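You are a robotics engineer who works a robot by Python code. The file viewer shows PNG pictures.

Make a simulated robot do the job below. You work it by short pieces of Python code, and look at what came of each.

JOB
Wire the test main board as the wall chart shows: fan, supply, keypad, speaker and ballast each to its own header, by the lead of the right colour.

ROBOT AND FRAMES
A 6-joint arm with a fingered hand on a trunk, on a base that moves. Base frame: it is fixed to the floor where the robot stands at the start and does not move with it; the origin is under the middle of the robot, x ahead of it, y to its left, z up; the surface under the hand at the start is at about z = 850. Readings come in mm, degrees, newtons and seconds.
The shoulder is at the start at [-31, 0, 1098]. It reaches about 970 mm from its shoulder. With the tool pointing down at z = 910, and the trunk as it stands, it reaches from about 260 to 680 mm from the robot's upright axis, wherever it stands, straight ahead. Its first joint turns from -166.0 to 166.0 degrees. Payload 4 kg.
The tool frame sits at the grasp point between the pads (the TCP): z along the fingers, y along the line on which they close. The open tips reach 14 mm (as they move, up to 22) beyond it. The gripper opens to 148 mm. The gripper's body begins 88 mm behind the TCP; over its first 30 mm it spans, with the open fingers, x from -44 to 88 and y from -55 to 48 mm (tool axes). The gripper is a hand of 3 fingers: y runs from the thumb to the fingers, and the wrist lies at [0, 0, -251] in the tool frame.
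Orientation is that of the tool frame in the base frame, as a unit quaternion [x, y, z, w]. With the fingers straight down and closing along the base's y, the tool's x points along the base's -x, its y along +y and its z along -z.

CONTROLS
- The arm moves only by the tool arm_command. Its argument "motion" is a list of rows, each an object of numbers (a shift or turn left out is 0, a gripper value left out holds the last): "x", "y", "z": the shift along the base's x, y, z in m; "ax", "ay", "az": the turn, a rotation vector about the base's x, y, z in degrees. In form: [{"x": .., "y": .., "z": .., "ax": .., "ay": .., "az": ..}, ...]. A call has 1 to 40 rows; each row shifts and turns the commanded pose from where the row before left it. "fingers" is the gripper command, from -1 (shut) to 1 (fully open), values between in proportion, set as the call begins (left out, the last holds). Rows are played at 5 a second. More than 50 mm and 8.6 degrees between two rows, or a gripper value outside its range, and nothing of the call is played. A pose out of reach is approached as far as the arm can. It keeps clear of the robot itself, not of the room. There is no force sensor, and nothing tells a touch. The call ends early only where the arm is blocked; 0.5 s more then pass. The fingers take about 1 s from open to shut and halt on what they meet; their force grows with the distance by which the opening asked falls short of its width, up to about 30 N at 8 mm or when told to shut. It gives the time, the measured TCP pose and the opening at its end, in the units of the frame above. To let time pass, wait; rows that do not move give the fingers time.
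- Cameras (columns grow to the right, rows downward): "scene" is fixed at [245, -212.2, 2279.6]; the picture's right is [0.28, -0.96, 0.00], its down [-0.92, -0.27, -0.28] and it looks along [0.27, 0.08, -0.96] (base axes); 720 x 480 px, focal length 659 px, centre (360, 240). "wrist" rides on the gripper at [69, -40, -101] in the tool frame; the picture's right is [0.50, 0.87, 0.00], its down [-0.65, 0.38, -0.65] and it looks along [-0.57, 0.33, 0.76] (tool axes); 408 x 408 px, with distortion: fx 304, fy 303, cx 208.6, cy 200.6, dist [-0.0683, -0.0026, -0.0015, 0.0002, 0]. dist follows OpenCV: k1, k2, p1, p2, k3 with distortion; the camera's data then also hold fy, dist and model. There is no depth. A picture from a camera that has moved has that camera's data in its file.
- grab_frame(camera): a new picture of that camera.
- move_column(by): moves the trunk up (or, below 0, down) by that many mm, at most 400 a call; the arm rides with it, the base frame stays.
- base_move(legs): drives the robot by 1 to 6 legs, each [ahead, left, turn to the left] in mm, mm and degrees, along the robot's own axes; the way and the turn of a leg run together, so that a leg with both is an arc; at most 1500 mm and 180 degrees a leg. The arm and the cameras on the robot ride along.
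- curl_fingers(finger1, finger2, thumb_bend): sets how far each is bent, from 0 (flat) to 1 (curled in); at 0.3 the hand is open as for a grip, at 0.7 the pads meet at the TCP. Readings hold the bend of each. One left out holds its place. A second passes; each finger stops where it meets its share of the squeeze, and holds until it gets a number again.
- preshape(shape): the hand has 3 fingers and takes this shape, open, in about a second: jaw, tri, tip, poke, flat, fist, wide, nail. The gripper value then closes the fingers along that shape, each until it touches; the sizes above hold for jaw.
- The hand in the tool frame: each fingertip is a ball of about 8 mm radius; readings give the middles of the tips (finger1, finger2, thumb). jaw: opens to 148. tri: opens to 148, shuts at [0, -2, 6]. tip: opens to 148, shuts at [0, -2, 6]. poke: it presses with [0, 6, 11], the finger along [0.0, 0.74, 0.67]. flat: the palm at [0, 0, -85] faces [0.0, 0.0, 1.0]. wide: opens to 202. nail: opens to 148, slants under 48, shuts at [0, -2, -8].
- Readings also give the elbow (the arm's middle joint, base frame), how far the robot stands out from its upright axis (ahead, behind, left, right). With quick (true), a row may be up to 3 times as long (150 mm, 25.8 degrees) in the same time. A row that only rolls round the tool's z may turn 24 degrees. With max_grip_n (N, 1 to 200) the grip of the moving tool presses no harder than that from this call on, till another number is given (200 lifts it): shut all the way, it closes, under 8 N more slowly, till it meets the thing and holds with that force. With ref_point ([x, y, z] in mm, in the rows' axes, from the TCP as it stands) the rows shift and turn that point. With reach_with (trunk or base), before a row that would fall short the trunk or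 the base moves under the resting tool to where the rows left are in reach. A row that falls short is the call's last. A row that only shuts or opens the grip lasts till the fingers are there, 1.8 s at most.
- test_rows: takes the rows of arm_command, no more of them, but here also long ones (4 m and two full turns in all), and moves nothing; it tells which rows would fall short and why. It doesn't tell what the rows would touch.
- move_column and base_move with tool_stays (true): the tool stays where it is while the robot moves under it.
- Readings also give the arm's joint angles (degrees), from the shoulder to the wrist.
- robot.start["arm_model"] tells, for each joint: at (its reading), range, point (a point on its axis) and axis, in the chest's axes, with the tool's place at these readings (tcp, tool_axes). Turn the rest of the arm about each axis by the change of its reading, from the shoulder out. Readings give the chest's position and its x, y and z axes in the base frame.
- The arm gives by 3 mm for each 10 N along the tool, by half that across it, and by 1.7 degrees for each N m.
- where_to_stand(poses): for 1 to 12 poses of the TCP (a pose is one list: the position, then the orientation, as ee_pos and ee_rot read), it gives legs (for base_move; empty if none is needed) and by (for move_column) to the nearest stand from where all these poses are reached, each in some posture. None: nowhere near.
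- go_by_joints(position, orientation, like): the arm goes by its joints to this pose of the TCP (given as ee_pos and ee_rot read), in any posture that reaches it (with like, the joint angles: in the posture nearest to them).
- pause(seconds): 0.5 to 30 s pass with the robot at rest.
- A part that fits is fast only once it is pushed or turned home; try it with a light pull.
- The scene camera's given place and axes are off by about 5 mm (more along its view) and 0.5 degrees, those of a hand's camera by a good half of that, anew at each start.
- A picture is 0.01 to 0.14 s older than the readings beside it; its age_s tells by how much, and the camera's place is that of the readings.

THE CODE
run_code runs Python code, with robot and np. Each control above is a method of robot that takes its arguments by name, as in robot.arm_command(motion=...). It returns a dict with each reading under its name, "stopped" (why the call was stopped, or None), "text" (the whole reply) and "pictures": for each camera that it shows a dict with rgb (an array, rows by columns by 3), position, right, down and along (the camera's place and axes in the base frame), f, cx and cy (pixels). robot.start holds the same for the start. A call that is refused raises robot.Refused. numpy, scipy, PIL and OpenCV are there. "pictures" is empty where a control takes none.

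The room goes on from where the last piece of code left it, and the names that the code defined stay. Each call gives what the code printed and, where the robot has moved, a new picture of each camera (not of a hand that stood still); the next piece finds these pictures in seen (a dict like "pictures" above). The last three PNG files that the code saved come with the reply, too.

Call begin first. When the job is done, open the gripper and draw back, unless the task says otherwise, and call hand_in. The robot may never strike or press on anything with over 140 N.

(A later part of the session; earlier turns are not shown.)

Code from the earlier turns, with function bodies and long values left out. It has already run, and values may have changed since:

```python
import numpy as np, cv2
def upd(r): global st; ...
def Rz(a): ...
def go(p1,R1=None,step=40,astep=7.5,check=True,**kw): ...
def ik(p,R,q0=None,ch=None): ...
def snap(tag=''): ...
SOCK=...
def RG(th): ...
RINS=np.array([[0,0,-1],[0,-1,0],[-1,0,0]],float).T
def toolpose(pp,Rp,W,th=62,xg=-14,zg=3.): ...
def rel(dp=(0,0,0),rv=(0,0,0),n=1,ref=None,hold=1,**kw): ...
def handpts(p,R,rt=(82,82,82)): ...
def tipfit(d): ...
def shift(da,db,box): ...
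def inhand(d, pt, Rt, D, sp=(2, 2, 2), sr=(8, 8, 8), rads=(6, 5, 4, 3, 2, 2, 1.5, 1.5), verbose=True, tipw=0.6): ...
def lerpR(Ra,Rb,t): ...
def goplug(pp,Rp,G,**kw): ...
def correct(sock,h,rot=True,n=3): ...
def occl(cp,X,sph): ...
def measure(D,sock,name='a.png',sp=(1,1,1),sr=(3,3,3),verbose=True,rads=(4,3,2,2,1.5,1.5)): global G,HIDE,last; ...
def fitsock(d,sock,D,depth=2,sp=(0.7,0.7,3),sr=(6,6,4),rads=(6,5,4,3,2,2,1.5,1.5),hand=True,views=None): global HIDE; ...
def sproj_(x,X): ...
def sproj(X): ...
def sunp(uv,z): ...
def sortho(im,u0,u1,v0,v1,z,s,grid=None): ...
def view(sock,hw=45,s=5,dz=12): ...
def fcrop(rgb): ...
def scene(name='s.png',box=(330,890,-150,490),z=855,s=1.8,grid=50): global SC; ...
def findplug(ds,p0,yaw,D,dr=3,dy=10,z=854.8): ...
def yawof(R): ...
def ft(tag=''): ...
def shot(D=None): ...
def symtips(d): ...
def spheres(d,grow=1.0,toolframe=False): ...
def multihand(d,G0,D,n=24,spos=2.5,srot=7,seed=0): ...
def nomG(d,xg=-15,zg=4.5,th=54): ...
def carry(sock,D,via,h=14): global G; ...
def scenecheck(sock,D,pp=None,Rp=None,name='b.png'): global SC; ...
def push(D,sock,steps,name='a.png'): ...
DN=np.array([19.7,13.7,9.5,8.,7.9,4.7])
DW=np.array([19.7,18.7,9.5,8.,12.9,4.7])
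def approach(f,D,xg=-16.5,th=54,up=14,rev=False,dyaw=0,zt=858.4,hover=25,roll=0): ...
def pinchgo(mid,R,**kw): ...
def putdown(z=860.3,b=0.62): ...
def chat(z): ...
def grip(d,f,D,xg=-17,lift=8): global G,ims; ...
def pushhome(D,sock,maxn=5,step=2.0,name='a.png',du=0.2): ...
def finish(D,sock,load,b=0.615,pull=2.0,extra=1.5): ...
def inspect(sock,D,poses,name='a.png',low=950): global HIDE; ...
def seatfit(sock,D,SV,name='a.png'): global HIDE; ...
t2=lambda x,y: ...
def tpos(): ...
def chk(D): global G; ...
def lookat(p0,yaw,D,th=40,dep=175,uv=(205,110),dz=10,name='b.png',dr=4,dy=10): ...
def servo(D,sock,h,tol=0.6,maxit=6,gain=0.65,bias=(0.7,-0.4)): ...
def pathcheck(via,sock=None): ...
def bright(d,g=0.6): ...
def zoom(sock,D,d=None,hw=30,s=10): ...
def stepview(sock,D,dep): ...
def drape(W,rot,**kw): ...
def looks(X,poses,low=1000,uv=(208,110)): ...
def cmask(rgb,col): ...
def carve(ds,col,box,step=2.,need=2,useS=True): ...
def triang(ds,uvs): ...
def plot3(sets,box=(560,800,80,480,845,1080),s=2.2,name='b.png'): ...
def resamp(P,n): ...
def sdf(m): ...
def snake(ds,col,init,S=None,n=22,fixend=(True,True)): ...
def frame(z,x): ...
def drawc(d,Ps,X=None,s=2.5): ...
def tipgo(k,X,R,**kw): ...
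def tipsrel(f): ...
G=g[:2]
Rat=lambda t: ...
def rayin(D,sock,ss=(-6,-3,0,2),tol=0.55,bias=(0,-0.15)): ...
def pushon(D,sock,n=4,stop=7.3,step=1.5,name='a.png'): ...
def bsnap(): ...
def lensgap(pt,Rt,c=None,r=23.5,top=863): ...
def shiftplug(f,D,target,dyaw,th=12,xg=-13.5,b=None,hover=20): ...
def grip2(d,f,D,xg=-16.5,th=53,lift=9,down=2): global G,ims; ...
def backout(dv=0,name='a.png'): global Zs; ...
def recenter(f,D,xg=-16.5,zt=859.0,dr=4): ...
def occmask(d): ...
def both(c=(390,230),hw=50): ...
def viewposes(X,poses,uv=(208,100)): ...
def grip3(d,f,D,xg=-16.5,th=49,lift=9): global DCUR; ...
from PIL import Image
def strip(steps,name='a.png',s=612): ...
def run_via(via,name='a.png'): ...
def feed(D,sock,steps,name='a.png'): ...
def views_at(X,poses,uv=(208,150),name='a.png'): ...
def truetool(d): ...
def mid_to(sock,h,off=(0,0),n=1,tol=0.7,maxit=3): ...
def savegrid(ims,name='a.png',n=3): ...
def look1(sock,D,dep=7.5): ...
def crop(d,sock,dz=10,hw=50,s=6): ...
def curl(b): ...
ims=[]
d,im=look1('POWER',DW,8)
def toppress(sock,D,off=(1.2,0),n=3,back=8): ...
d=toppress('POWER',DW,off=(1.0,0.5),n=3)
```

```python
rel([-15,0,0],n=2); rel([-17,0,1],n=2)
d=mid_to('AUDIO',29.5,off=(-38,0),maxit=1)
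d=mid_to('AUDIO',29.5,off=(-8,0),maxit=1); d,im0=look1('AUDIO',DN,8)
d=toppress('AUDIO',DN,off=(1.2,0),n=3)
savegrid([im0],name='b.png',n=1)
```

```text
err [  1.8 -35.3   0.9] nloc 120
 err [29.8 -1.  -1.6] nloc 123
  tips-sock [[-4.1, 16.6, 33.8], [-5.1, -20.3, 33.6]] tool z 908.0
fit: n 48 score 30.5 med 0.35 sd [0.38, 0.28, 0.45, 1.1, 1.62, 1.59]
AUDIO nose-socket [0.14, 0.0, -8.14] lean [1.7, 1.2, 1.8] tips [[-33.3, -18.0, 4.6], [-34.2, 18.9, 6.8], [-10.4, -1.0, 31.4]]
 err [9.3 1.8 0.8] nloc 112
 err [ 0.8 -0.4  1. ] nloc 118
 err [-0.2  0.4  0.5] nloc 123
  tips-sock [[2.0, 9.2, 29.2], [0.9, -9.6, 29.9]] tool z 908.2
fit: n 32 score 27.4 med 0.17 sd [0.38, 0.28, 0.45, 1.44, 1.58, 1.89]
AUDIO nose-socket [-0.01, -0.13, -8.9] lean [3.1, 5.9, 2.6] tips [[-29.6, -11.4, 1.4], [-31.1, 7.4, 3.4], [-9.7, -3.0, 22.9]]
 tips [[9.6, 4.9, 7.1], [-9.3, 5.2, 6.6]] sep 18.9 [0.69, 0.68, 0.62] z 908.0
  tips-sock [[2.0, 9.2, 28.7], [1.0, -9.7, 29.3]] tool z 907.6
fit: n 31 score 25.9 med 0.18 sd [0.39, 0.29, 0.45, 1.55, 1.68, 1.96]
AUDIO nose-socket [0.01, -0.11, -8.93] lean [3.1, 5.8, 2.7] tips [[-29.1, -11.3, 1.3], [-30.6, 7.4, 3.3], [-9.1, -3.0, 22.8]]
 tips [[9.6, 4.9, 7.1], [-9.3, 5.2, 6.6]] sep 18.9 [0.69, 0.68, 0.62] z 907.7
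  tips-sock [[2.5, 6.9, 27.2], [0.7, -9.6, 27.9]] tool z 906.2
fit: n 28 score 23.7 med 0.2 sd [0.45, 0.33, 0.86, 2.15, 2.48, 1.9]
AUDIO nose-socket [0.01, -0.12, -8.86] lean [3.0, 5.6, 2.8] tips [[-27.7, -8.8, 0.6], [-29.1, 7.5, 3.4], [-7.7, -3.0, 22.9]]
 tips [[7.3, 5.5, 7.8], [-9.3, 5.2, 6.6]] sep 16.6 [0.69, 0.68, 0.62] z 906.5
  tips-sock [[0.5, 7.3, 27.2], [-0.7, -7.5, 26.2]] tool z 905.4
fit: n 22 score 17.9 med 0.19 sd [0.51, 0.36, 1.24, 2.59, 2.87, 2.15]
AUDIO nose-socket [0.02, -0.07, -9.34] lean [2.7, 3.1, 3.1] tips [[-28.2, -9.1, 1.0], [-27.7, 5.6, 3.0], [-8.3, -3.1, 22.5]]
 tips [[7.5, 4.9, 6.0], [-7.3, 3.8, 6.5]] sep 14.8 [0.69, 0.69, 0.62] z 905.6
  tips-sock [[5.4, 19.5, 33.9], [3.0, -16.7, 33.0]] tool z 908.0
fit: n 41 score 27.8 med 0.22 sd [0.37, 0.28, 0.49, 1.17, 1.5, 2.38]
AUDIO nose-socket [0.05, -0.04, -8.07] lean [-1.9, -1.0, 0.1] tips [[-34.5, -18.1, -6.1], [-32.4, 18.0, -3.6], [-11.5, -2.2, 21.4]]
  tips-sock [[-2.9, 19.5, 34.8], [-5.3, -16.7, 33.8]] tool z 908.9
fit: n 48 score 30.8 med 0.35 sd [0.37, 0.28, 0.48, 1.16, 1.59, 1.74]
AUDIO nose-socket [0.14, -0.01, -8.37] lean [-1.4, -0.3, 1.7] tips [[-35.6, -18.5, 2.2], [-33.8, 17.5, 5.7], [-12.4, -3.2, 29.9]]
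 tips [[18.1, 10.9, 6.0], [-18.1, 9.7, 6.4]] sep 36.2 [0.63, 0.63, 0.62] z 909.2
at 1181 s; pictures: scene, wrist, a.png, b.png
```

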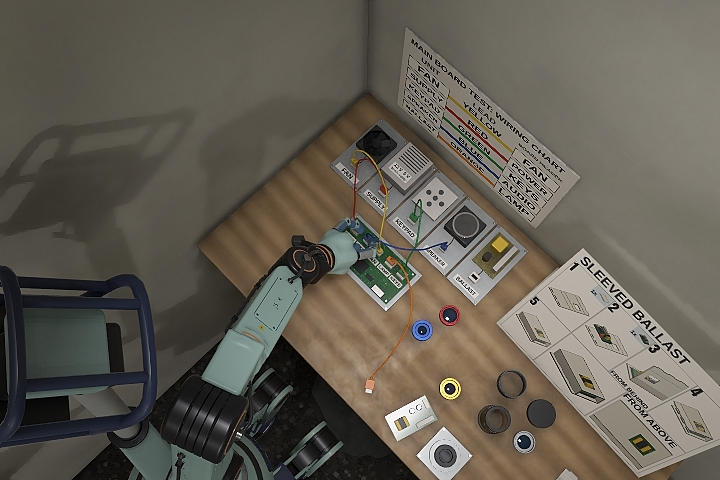

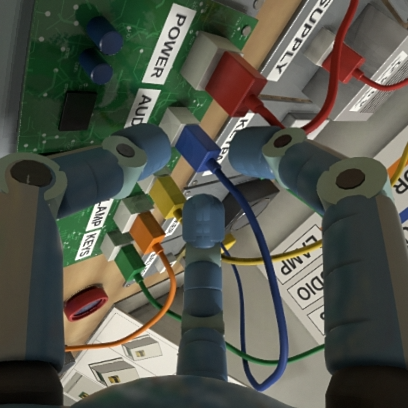

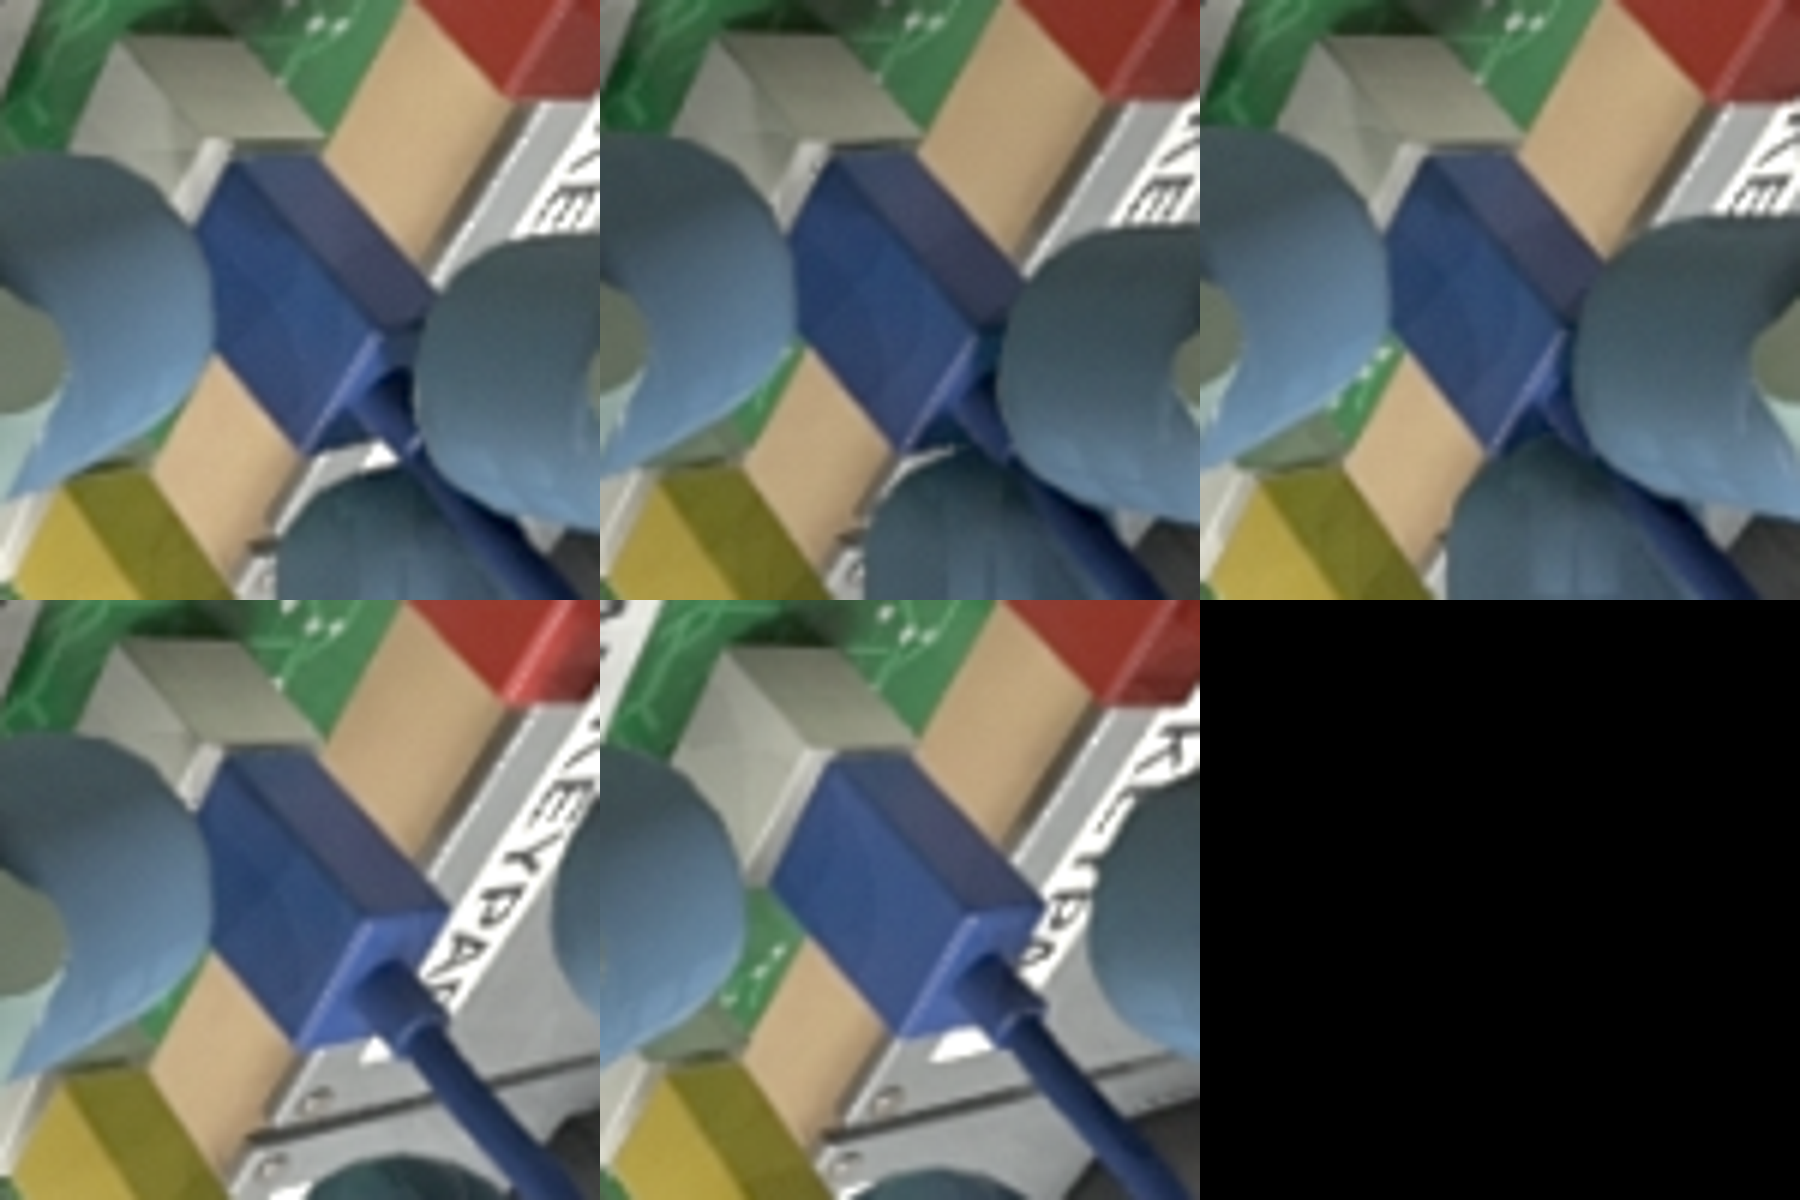

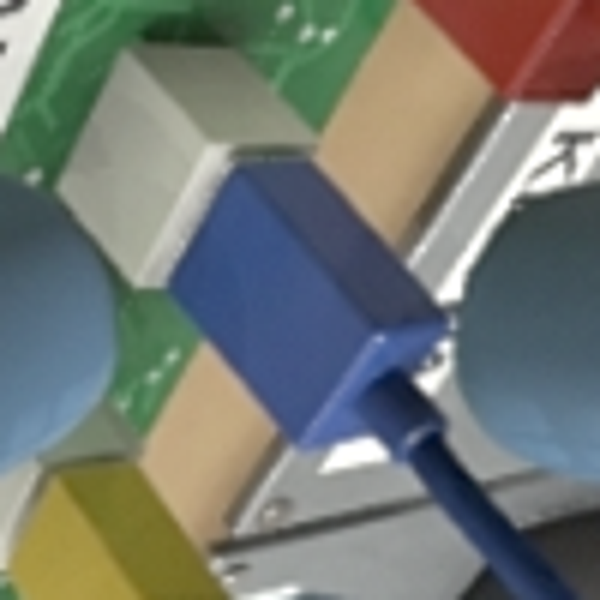

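```python
rel([-15,0,0],n=2); rel([-30,5,3],n=3); rel([-30,0,40],n=3); rel([-20,0,50],n=3)
upd(robot.arm_command(motion=[{}]*3,fingers=0.0,max_grip_n=200))
d=snap()
go(np.array([450,120,1040.]),d['R'])
go(np.array([420,30,1010.]),Rz(-150)@RG(12))
d,f=lookat([388,-20],-150,DW,th=20)
```

```text
look [416.7  -6.5 924.4] [907. 101. 556.] (array([  7.2,   1.9,   0. , 103.9, -10.6,  77.9, -33.4]), np.float64(2.4501138742615835e-13))
found [386.  -22.3 854.7] [-146.1   -0.8    1.3] score 77
grasp [399.3 -13.4 869.3] [848. 165. 633.] (array([ -1.6,  22.4,   0. ,  97.4, -25.9,  96.2, -23. ]), np.float64(5.881898229946498e-11))
at 1190 s; pictures: scene, wrist, b.png
```

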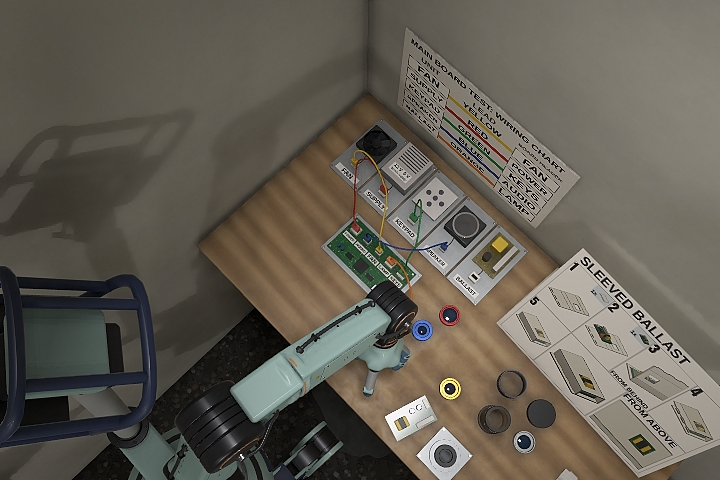

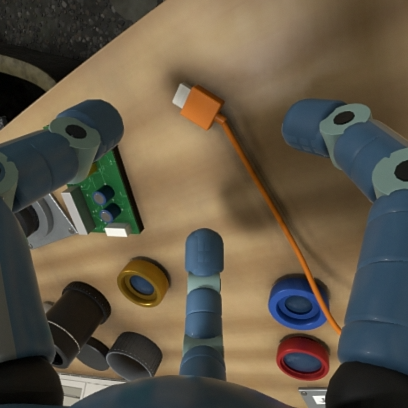

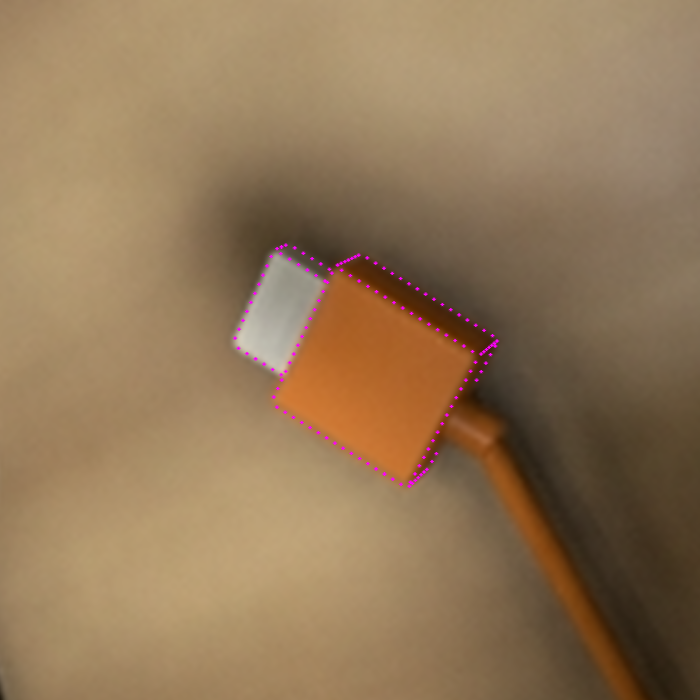

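```python
d,f=shiftplug(f,DW,[388,-47],-11,th=12)
```

```text
fit: n 77 score 64.2 med 0.16 sd [0.23, 0.24, 0.55, 0.92, 0.85, 0.61]
plug [385.2 -21.6 855. ] -145.6 tips [[-12.6, -18.6, 18.3], [-11.9, 21.4, 18.2]] z 873.3 move [  0.2   1.8 -10.9]
fit: n 86 score 65.9 med 0.21 sd [0.23, 0.23, 0.49, 0.9, 0.82, 0.61]
plug [385.1 -22.  855.9] -146.2 tips [[-12.5, -20.3, 6.8], [-12.1, 19.7, 6.5]] z 862.4 move [ 1.2  0.3 -4. ]
fit: n 87 score 71.8 med 0.16 sd [0.21, 0.21, 0.44, 0.91, 0.79, 0.57]
plug [385.  -20.4 855.5] -146.0 tips [[-13.7, -19.8, 3.3], [-14.4, 20.2, 3.2]] z 858.6 move [-0.6 -0.2 -0.2]
pinch tips [[16.2, 7.7, 7.9], [-15.8, 7.6, 7.6]] sep 32.0 [0.64, 0.64, 0.61] z 868.1
 tips [[13.5, 5.9, 11.1], [-17.5, 9.0, 10.5]] sep 31.2 [0.64, 0.62, 0.61] z 873.1
 tips [[13.5, 6.3, 11.1], [-17.8, 9.1, 11.5]] sep 31.4 [0.64, 0.62, 0.61] z 875.0
z 862.61986644586
open tips [[22.5, 12.8, 7.1], [-23.0, 12.9, 6.3]] sep 45.5 [0.6, 0.6, 0.61] z 873.0
found [388.6 -48.7 855. ] [-151.3   -0.7    1.4] score 74
at 1204 s; pictures: scene, wrist, a.png
```

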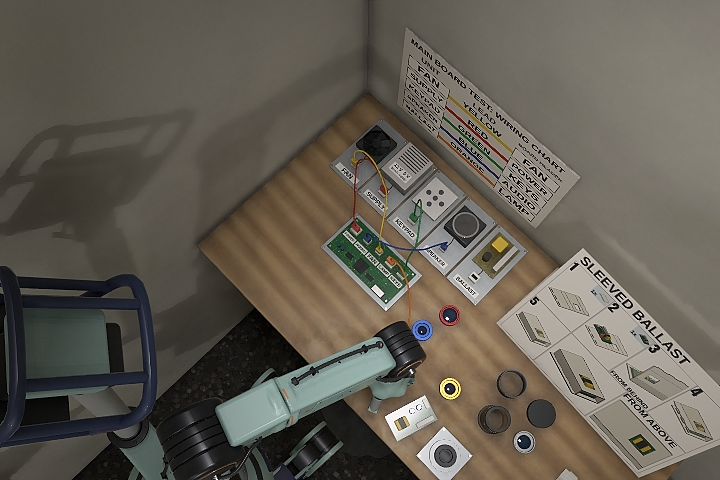

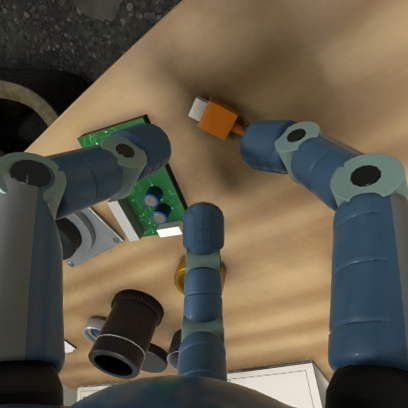

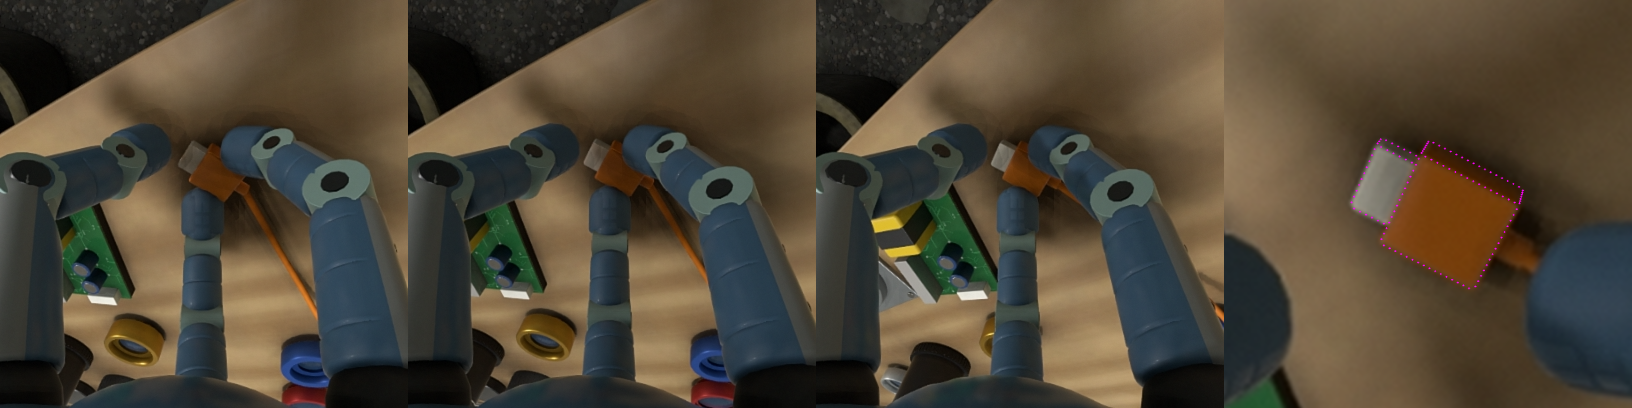

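```python
rel([0,0,25]); upd(robot.arm_command(motion=[{}]*3,fingers=0.0,max_grip_n=200))
d,f=lookat(f[0][:2],-151,DW,th=35,dep=190)
pt,Rt=toolpose(f[0],f[1],18.7,th=50,xg=-17)
print(lensgap(pt,Rt,c=np.array([554,-15.])))
```

```text
look [432.4 -20.9 928.9] [909. 114. 623.] (array([  4.6,  12.6,   0. ,  92.2, -17.5,  92.5, -29.7]), np.float64(3.7784518376904264e-13))
found [388.6 -49.8 854.5] [-151.1   -0.7    1.4] score 77
grasp [402.6 -42.1 869.1] [847. 121. 645.] (array([  3.3,  24.1,   0. ,  94.3, -25.2,  97.3, -24.2]), np.float64(6.816339534795294e-14))
43.70292336738026
at 1208 s; pictures: scene, wrist, b.png
```

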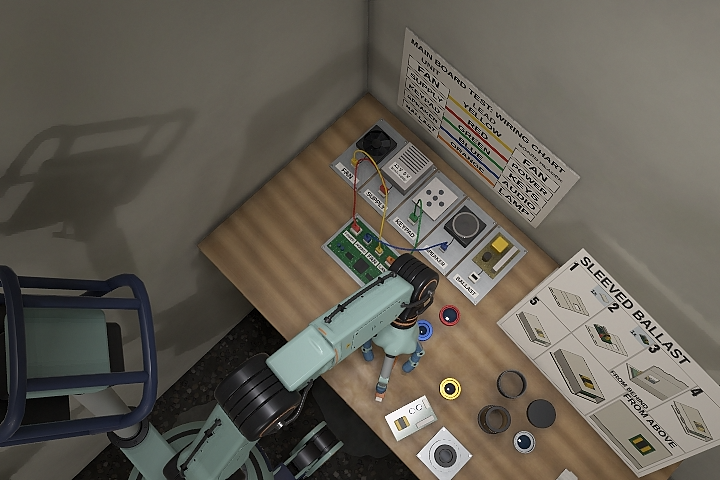

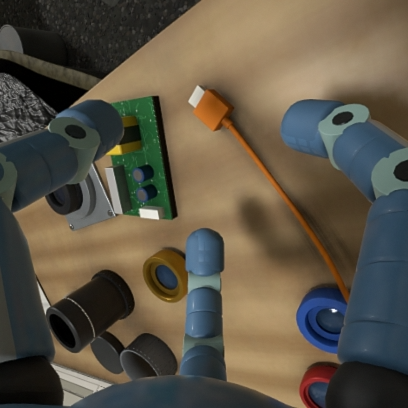

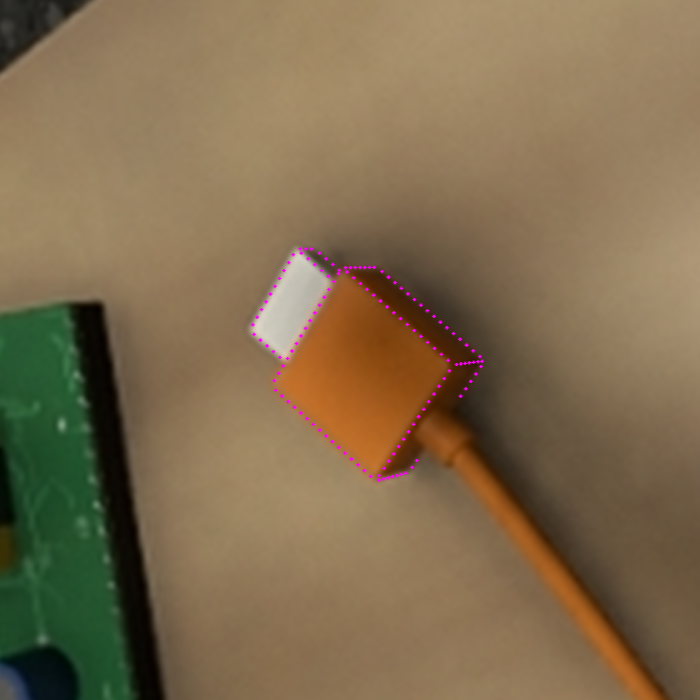

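```python
d,f=approach(f,DW,xg=-17,th=50,zt=860)
```

```text
fit: n 73 score 58.2 med 0.2 sd [0.13, 0.44, 0.52, 0.84, 0.72, 0.67]
plug [388.9 -49.7 854.5] -151.5 tips [[-15.6, -21.8, 14.9], [-16.5, 20.6, 14.2]] z 868.9 move [ 1.1 -0.1 -4.9]
fit: n 72 score 58.5 med 0.19 sd [0.13, 0.44, 0.5, 0.82, 0.71, 0.7]
plug [388.8 -50.  854.3] -151.7 tips [[-16.1, -21.2, 11.5], [-17.1, 21.2, 10.7]] z 865.2 move [ 0.3  0.1 -5.2]
fit: n 83 score 66.7 med 0.2 sd [0.13, 0.42, 0.45, 0.77, 0.66, 0.61]
plug [388.7 -49.2 854.2] -151.6 tips [[-15.9, -22.2, 6.6], [-16.8, 20.2, 5.5]] z 860.0 move [ 1.  -0.7 -0. ]
at 1213 s; pictures: scene, wrist, a.png
```

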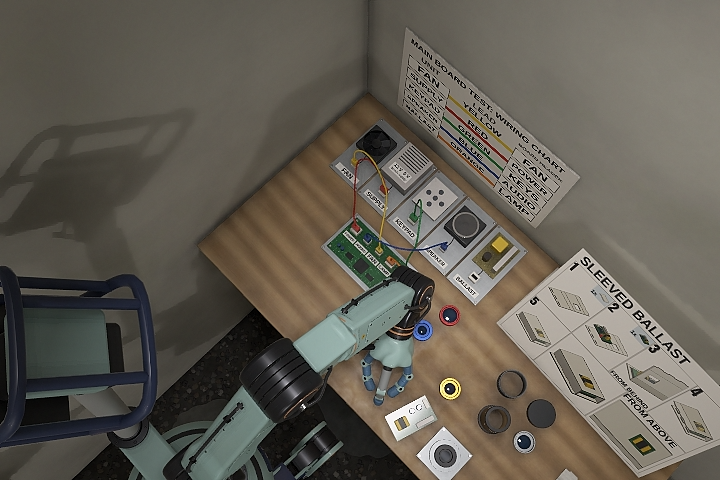

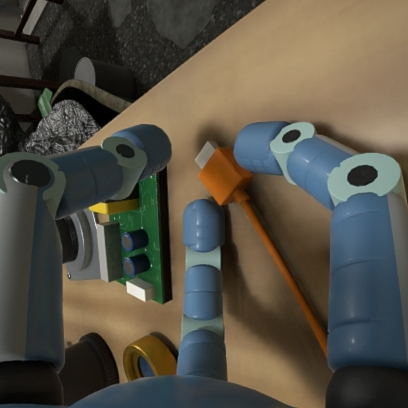

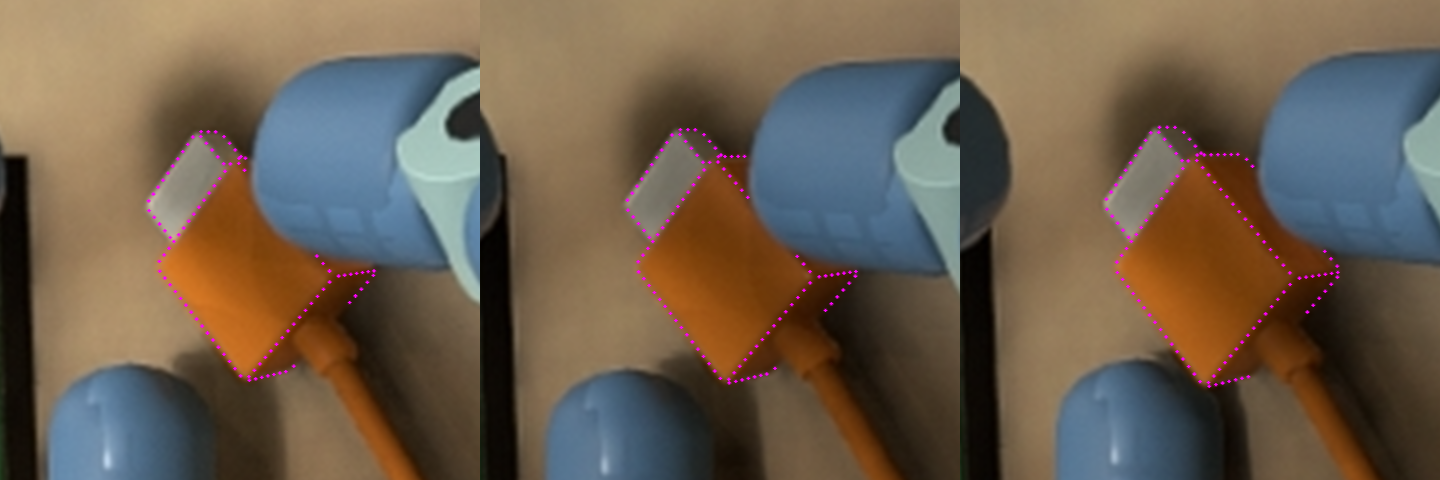

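```python
g=grip3(d,f,DW,xg=-17,th=50)
```

```text
near tips [[17.4, 10.6, 5.2], [-17.8, 10.0, 5.9]] sep 35.2 [0.63, 0.63, 0.61] z 871.8
    plug [388.5 -49.4 854.2] [-151.4   -0.9    0.9] [[-16.7, -17.4, 6.4], [-16.0, 17.8, 5.9]] 56
down tips [[18.3, 9.1, 7.2], [-18.8, 11.4, 6.1]] sep 37.2 [0.63, 0.63, 0.61] z 870.3
    plug [387.9 -50.3 854.4] [-151.2   -0.8    1.5] [[-15.2, -18.6, 4.9], [-17.7, 18.5, 3.0]] 61
medium tips [[15.7, 7.1, 8.8], [-16.3, 7.4, 9.2]] sep 32.0 [0.64, 0.64, 0.61] z 869.3
up tips [[15.7, 7.1, 8.8], [-16.0, 9.0, 9.0]] sep 31.8 [0.64, 0.63, 0.61] z 879.5
full tips [[13.7, 4.3, 8.4], [-15.8, 5.8, 9.0]] sep 29.5 [0.66, 0.64, 0.61] z 879.5
fit: n 49 score 37.5 med 0.24 sd [0.57, 0.24, 0.97, 0.98, 2.11, 1.14]
in hand: tips [[-17.1, -14.8, 3.6], [-17.3, 14.7, 4.4], [-0.8, -3.0, 28.3]] theta 51.5 x_t [-0.007, -0.997, -0.079]
at 1219 s; pictures: scene, wrist, a.png
```

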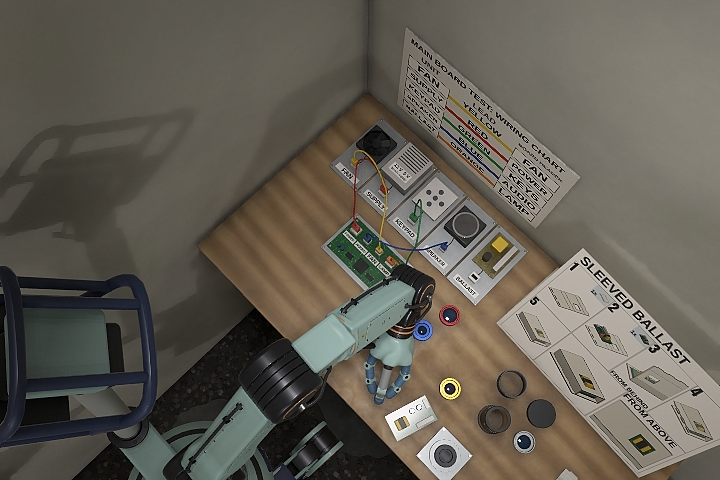

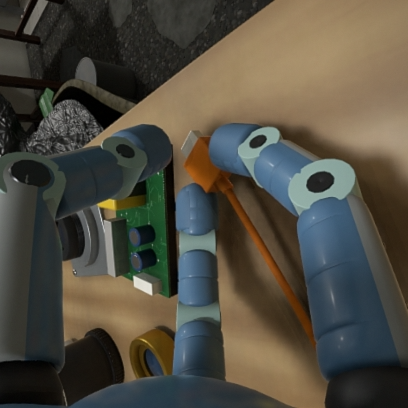

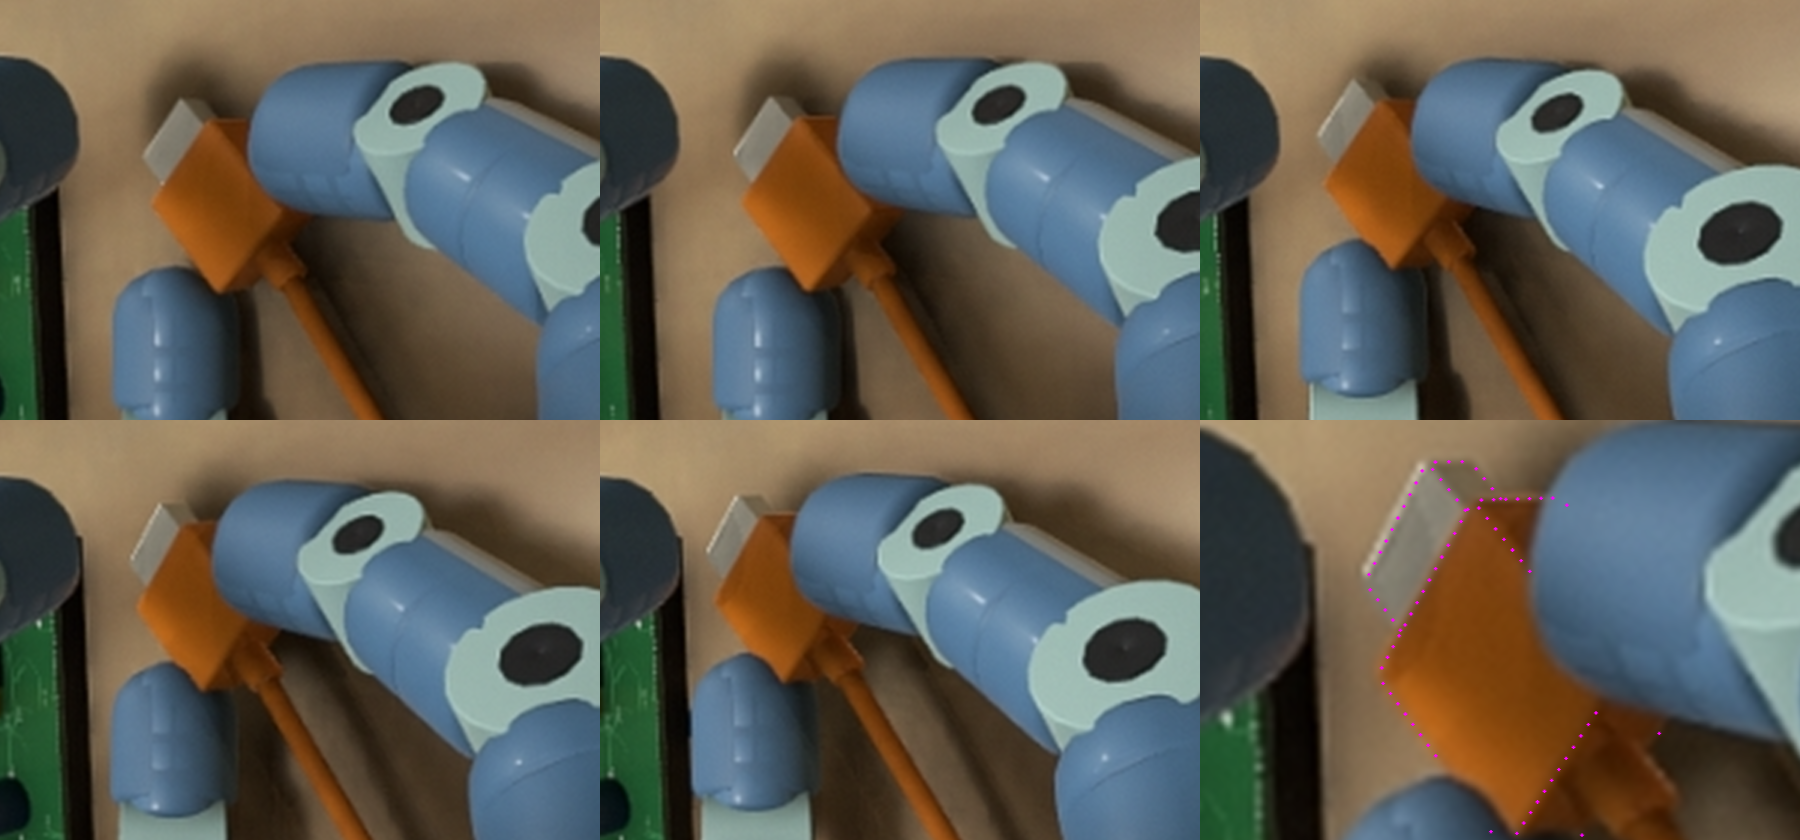

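```python
d=snap()
pp0=d['p']+d['R']@G[0]; R0c=d['R']@G[1]
print(pp0)
via=[(0.05,[402,-38,890]),(0.2,[428,-28,935]),(0.5,[478,-25,975]),(0.85,[540,-40,980]),(1,[605,-45,965]),(1,[665,-35,940])]
A0=np.array([610.8,137.5,905])
for t,pos in via:
    Rp=lerpR(R0c,RINS,t); pos=np.array(pos,float)
    Rt=Rp@G[1].T; pt=pos-Rt@G[0]
    q,e=ik(pt,Rt)
    ce=pos+Rp@np.array([-27,0,0])
    print(t,pos,np.round(q),round(float(e),2),'dist',round(np.linalg.norm(ce-A0)),'wrist',np.round(pt-251*Rt[:,2]))
d=run_via(via)
o=scene('b.png',box=(480,890,-160,320),s=2.4)
```

```text
[384.2 -52.5 865.6]
0.05 [402. -38. 890.] [  3.  18.   0.  92. -22.  97. -25.] 0.0 dist 247 wrist [ 575.   59. 1081.]
0.2 [428. -28. 935.] [  5.  11.   0.  89. -17.  95. -24.] 0.0 dist 226 wrist [ 559.   48. 1166.]
0.5 [478. -25. 975.] [ 11.   0.   0.  91.  -6.  78. -21.] 0.0 dist 213 wrist [ 500.   13. 1247.]
0.85 [540. -40. 980.] [ 20.  -9.   0. 106.  13.  46. -26.] 0.0 dist 213 wrist [ 423.  -25. 1229.]
1 [605. -45. 965.] [ 20.  -5.   0. 109.  28.  28. -34.] 0.0 dist 202 wrist [ 436.  -32. 1182.]
1 [665. -35. 940.] [ 15.   4.   0. 101.  22.  25. -26.] 0.0 dist 191 wrist [ 496.  -22. 1157.]
[402, -38, 890] tips [[13.7, 4.3, 8.4], [-15.8, 5.8, 9.0]] sep 29.5 [0.66, 0.64, 0.61] z 902.2
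[428, -28, 935] tips [[13.7, 4.3, 8.4], [-15.8, 5.8, 9.0]] sep 29.5 [0.66, 0.64, 0.61] z 956.3
[478, -25, 975] tips [[13.7, 4.3, 8.4], [-15.8, 5.8, 9.0]] sep 29.5 [0.66, 0.64, 0.61] z 998.0
[540, -40, 980] tips [[13.7, 4.3, 8.4], [-15.8, 5.8, 9.0]] sep 29.5 [0.66, 0.64, 0.61] z 1004.8
[605, -45, 965] tips [[13.7, 4.3, 8.4], [-15.8, 5.8, 9.0]] sep 29.5 [0.66, 0.64, 0.61] z 984.3
[665, -35, 940] tips [[13.7, 4.3, 8.4], [-15.8, 5.8, 9.0]] sep 29.5 [0.66, 0.64, 0.61] z 961.6
at 1229 s; pictures: scene, wrist, a.png, b.png
```

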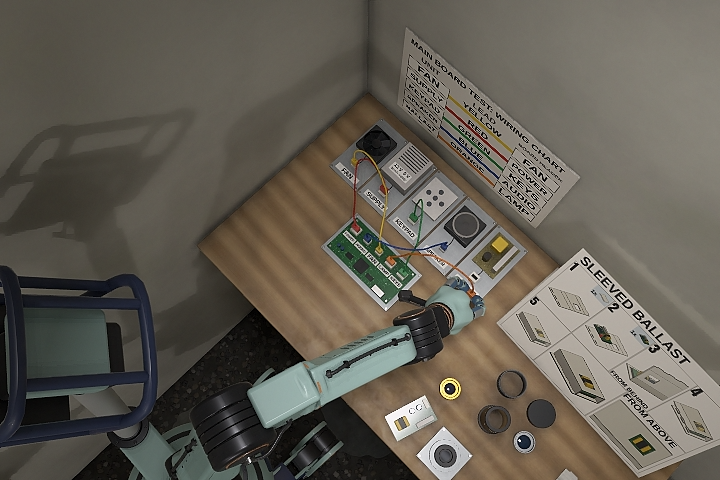

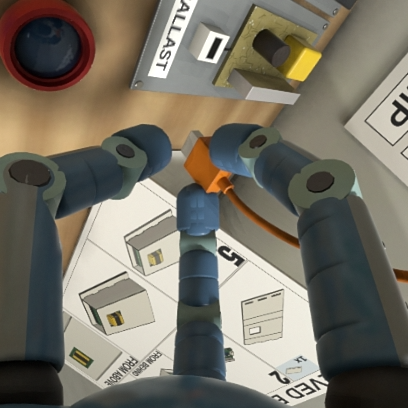

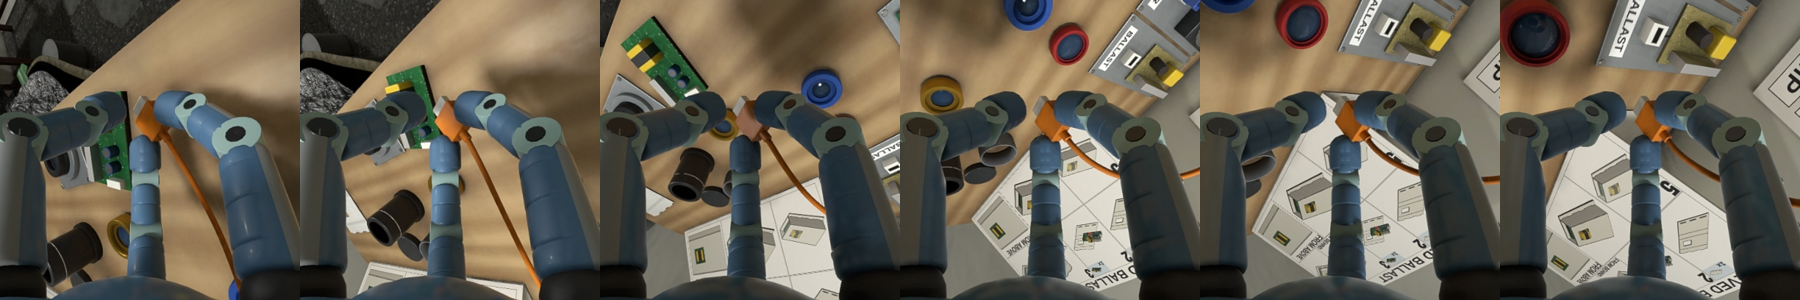

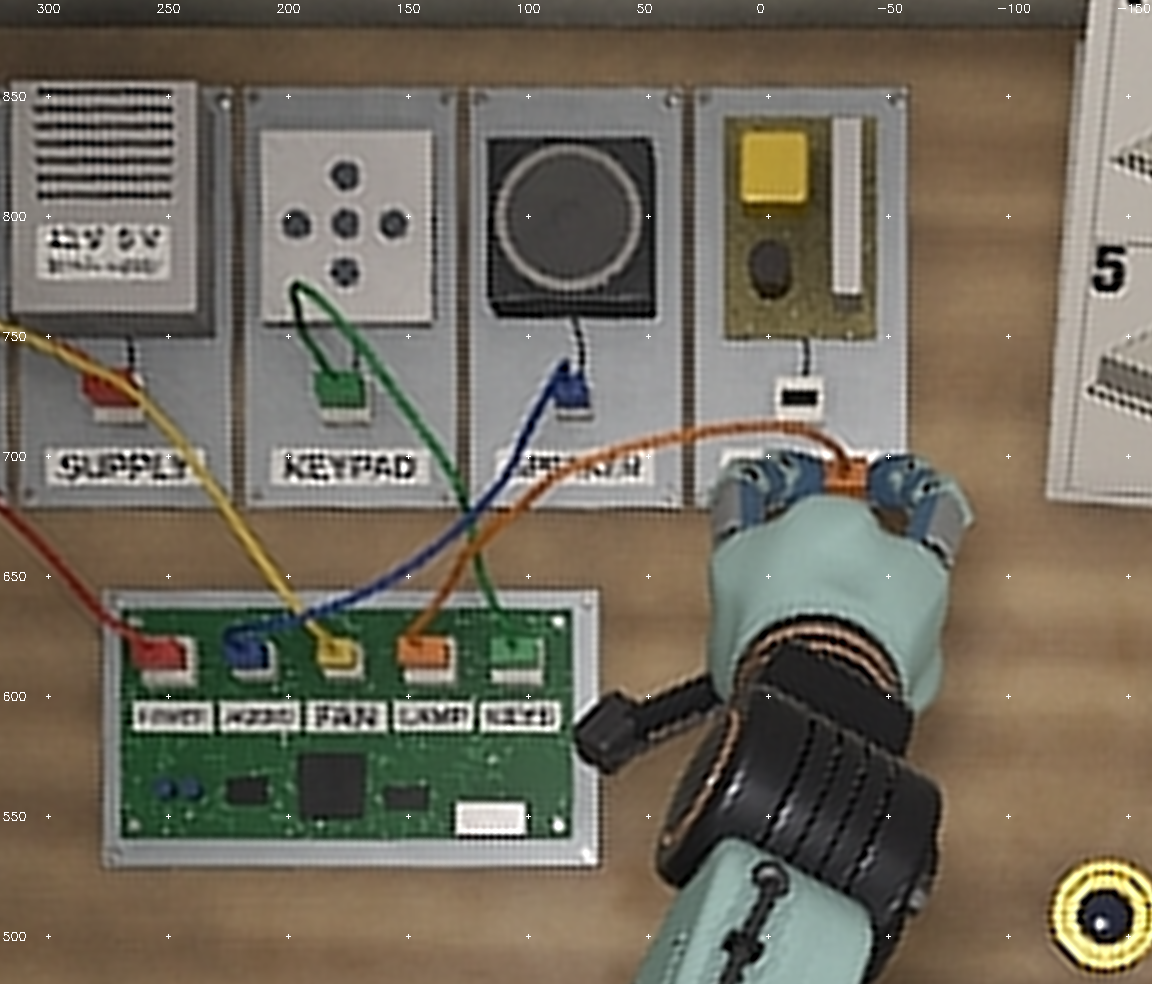

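```python
Rt=RINS@G[1].T; pt=SOCK['bal']+np.array([0,0,-5])-Rt@G[0]
print('lens gap',lensgap(pt,Rt,c=np.array([620,-33.])))
d=run_via([(1,[700,-20,912]),(1,[719,-15,889])],name='c.png')
m=measure(DW,'bal',sp=(2,2,2),sr=(5,5,5))
```

```text
lens gap 11.818726149373525
[700, -20, 912] tips [[13.7, 4.3, 8.4], [-15.8, 5.8, 9.0]] sep 29.5 [0.66, 0.64, 0.61] z 932.0
[719, -15, 889] tips [[13.7, 4.3, 8.4], [-15.8, 5.8, 9.0]] sep 29.5 [0.66, 0.64, 0.61] z 910.9
locate: n 31 in 26 med 0.21 corr [0.51, -0.49, 0.01, 0.0, -0.01, 0.0] sd [0.28, 0.24, 0.38]
fit: n 49 score 40.8 med 0.16 sd [0.45, 0.22, 0.78, 0.94, 1.37, 0.89]
in hand: tips [[-17.2, -15.0, 3.2], [-17.7, 14.5, 4.5], [-1.6, -3.6, 28.5]] theta 52.6 x_t [0.005, -0.995, -0.097]
nose-socket [-2.36, 0.49, 14.45] turn [-0.4, 0.9, -1.2] score 41 nloc 26 tool [704.9, -12.5, 911.1] G [-0.9, -2.5, 24.9]
at 1231 s; pictures: scene, wrist, c.png, a.png
```

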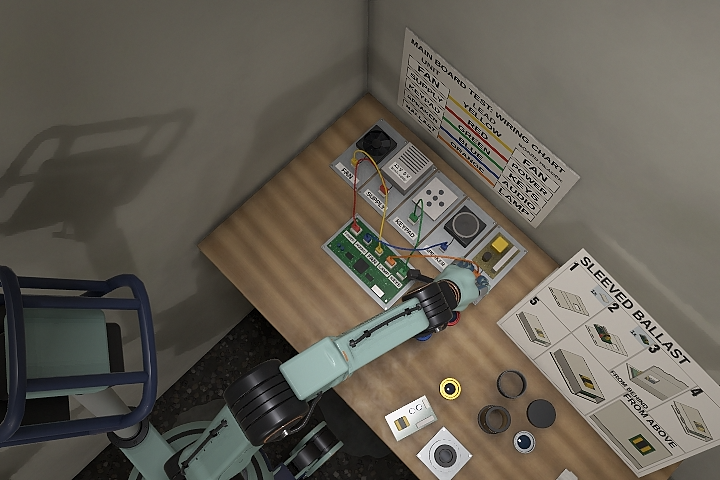

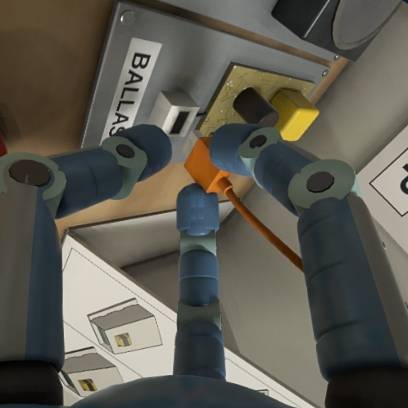

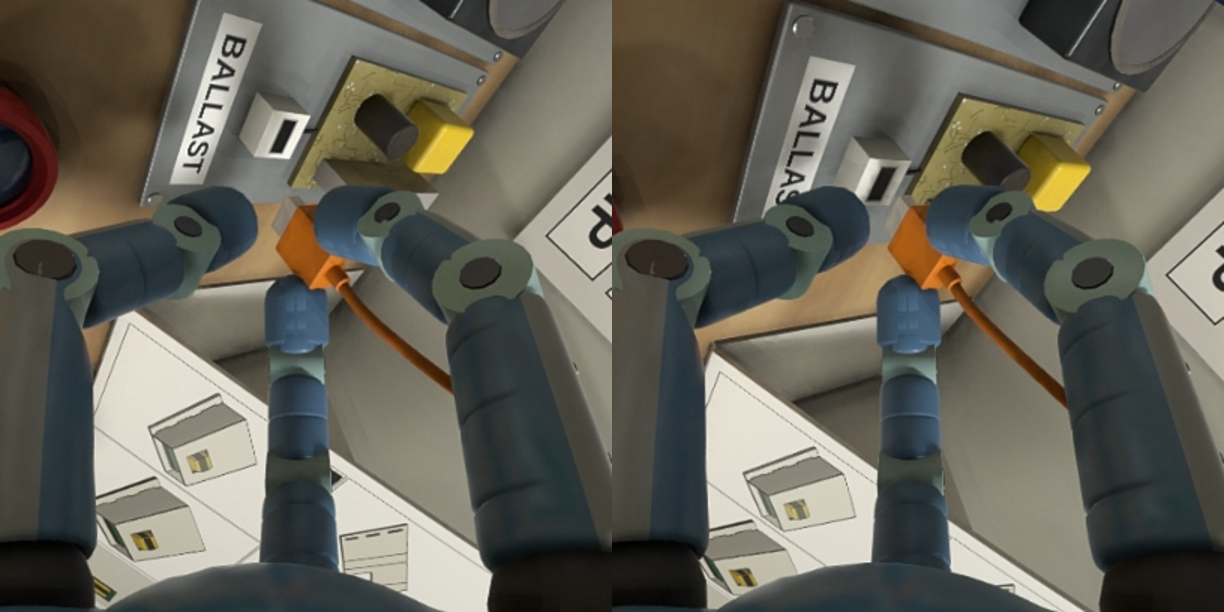

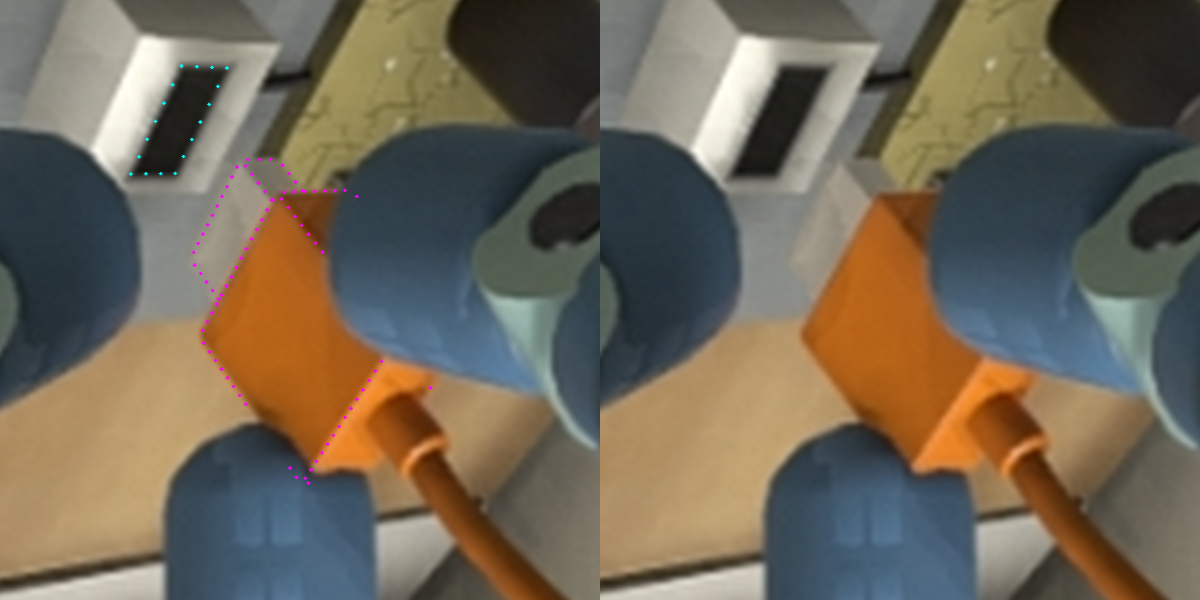

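```python
correct('bal',7,n=3);m=measure(DW,'bal',name='c.png')
Zs=rayin(DW,'bal',(-5,0.5),tol=0.6,bias=(0.2,-0.1));z_start=last['p'][2];print(z_start)
Image.fromarray(np.hstack([np.array(z) for z in Zs][-3:])).save('a.png')
```

```text
locate: n 24 in 18 med 0.18 corr [0.11, -0.29, -0.3, -0.0, -0.0, 0.01] sd [0.31, 0.28, 0.43]
fit: n 54 score 38.1 med 0.24 sd [0.37, 0.18, 0.62, 0.92, 1.32, 0.85]
in hand: tips [[-17.1, -15.0, 3.2], [-17.8, 14.4, 4.7], [-1.5, -3.7, 28.4]] theta 52.4 x_t [0.007, -0.995, -0.104]
nose-socket [-0.4, -0.23, 6.3] turn [0.1, -0.1, -0.3] score 38 nloc 18 tool [707.4, -12.6, 903.1] G [-0.8, -2.5, 24.9]
nose-socket [-2.81, 1.96, 3.76] turn [0.2, -0.4, -0.4] score 40 nloc 14 tool [705.0, -10.5, 900.6] G [-0.8, -2.6, 25.0]
nose-socket [-2.91, 1.98, 3.71] turn [0.1, -0.6, -0.5] score 41 nloc 15 tool [704.9, -10.5, 900.6] G [-0.8, -2.6, 25.0]
nose-socket [-2.94, 1.99, 3.7] turn [0.1, -0.7, -0.5] score 41 nloc 15 tool [705.0, -10.5, 900.6] G [-0.8, -2.6, 24.9]
nose-socket [-2.78, 1.93, 1.79] turn [0.1, -0.6, -0.4] score 43 nloc 14 tool [705.1, -10.5, 898.6] G [-0.8, -2.6, 24.9]
 s -5 ray [ 0.6 -0.5 -0.6]
nose-socket [-0.42, 0.98, 0.4] turn [0.2, -0.3, -0.4] score 36 nloc 14 tool [707.3, -11.4, 897.2] G [-0.8, -2.5, 24.9]
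nose-socket [0.72, -0.3, 0.07] turn [0.0, -0.4, -0.3] score 31 nloc 14 tool [708.1, -12.9, 896.5] G [-0.6, -1.9, 24.9]
 s 0.5 ray [ 0.6 -0.5 -0.6]
896.4854283705197
at 1237 s; pictures: scene, wrist, c.png, a.png
```

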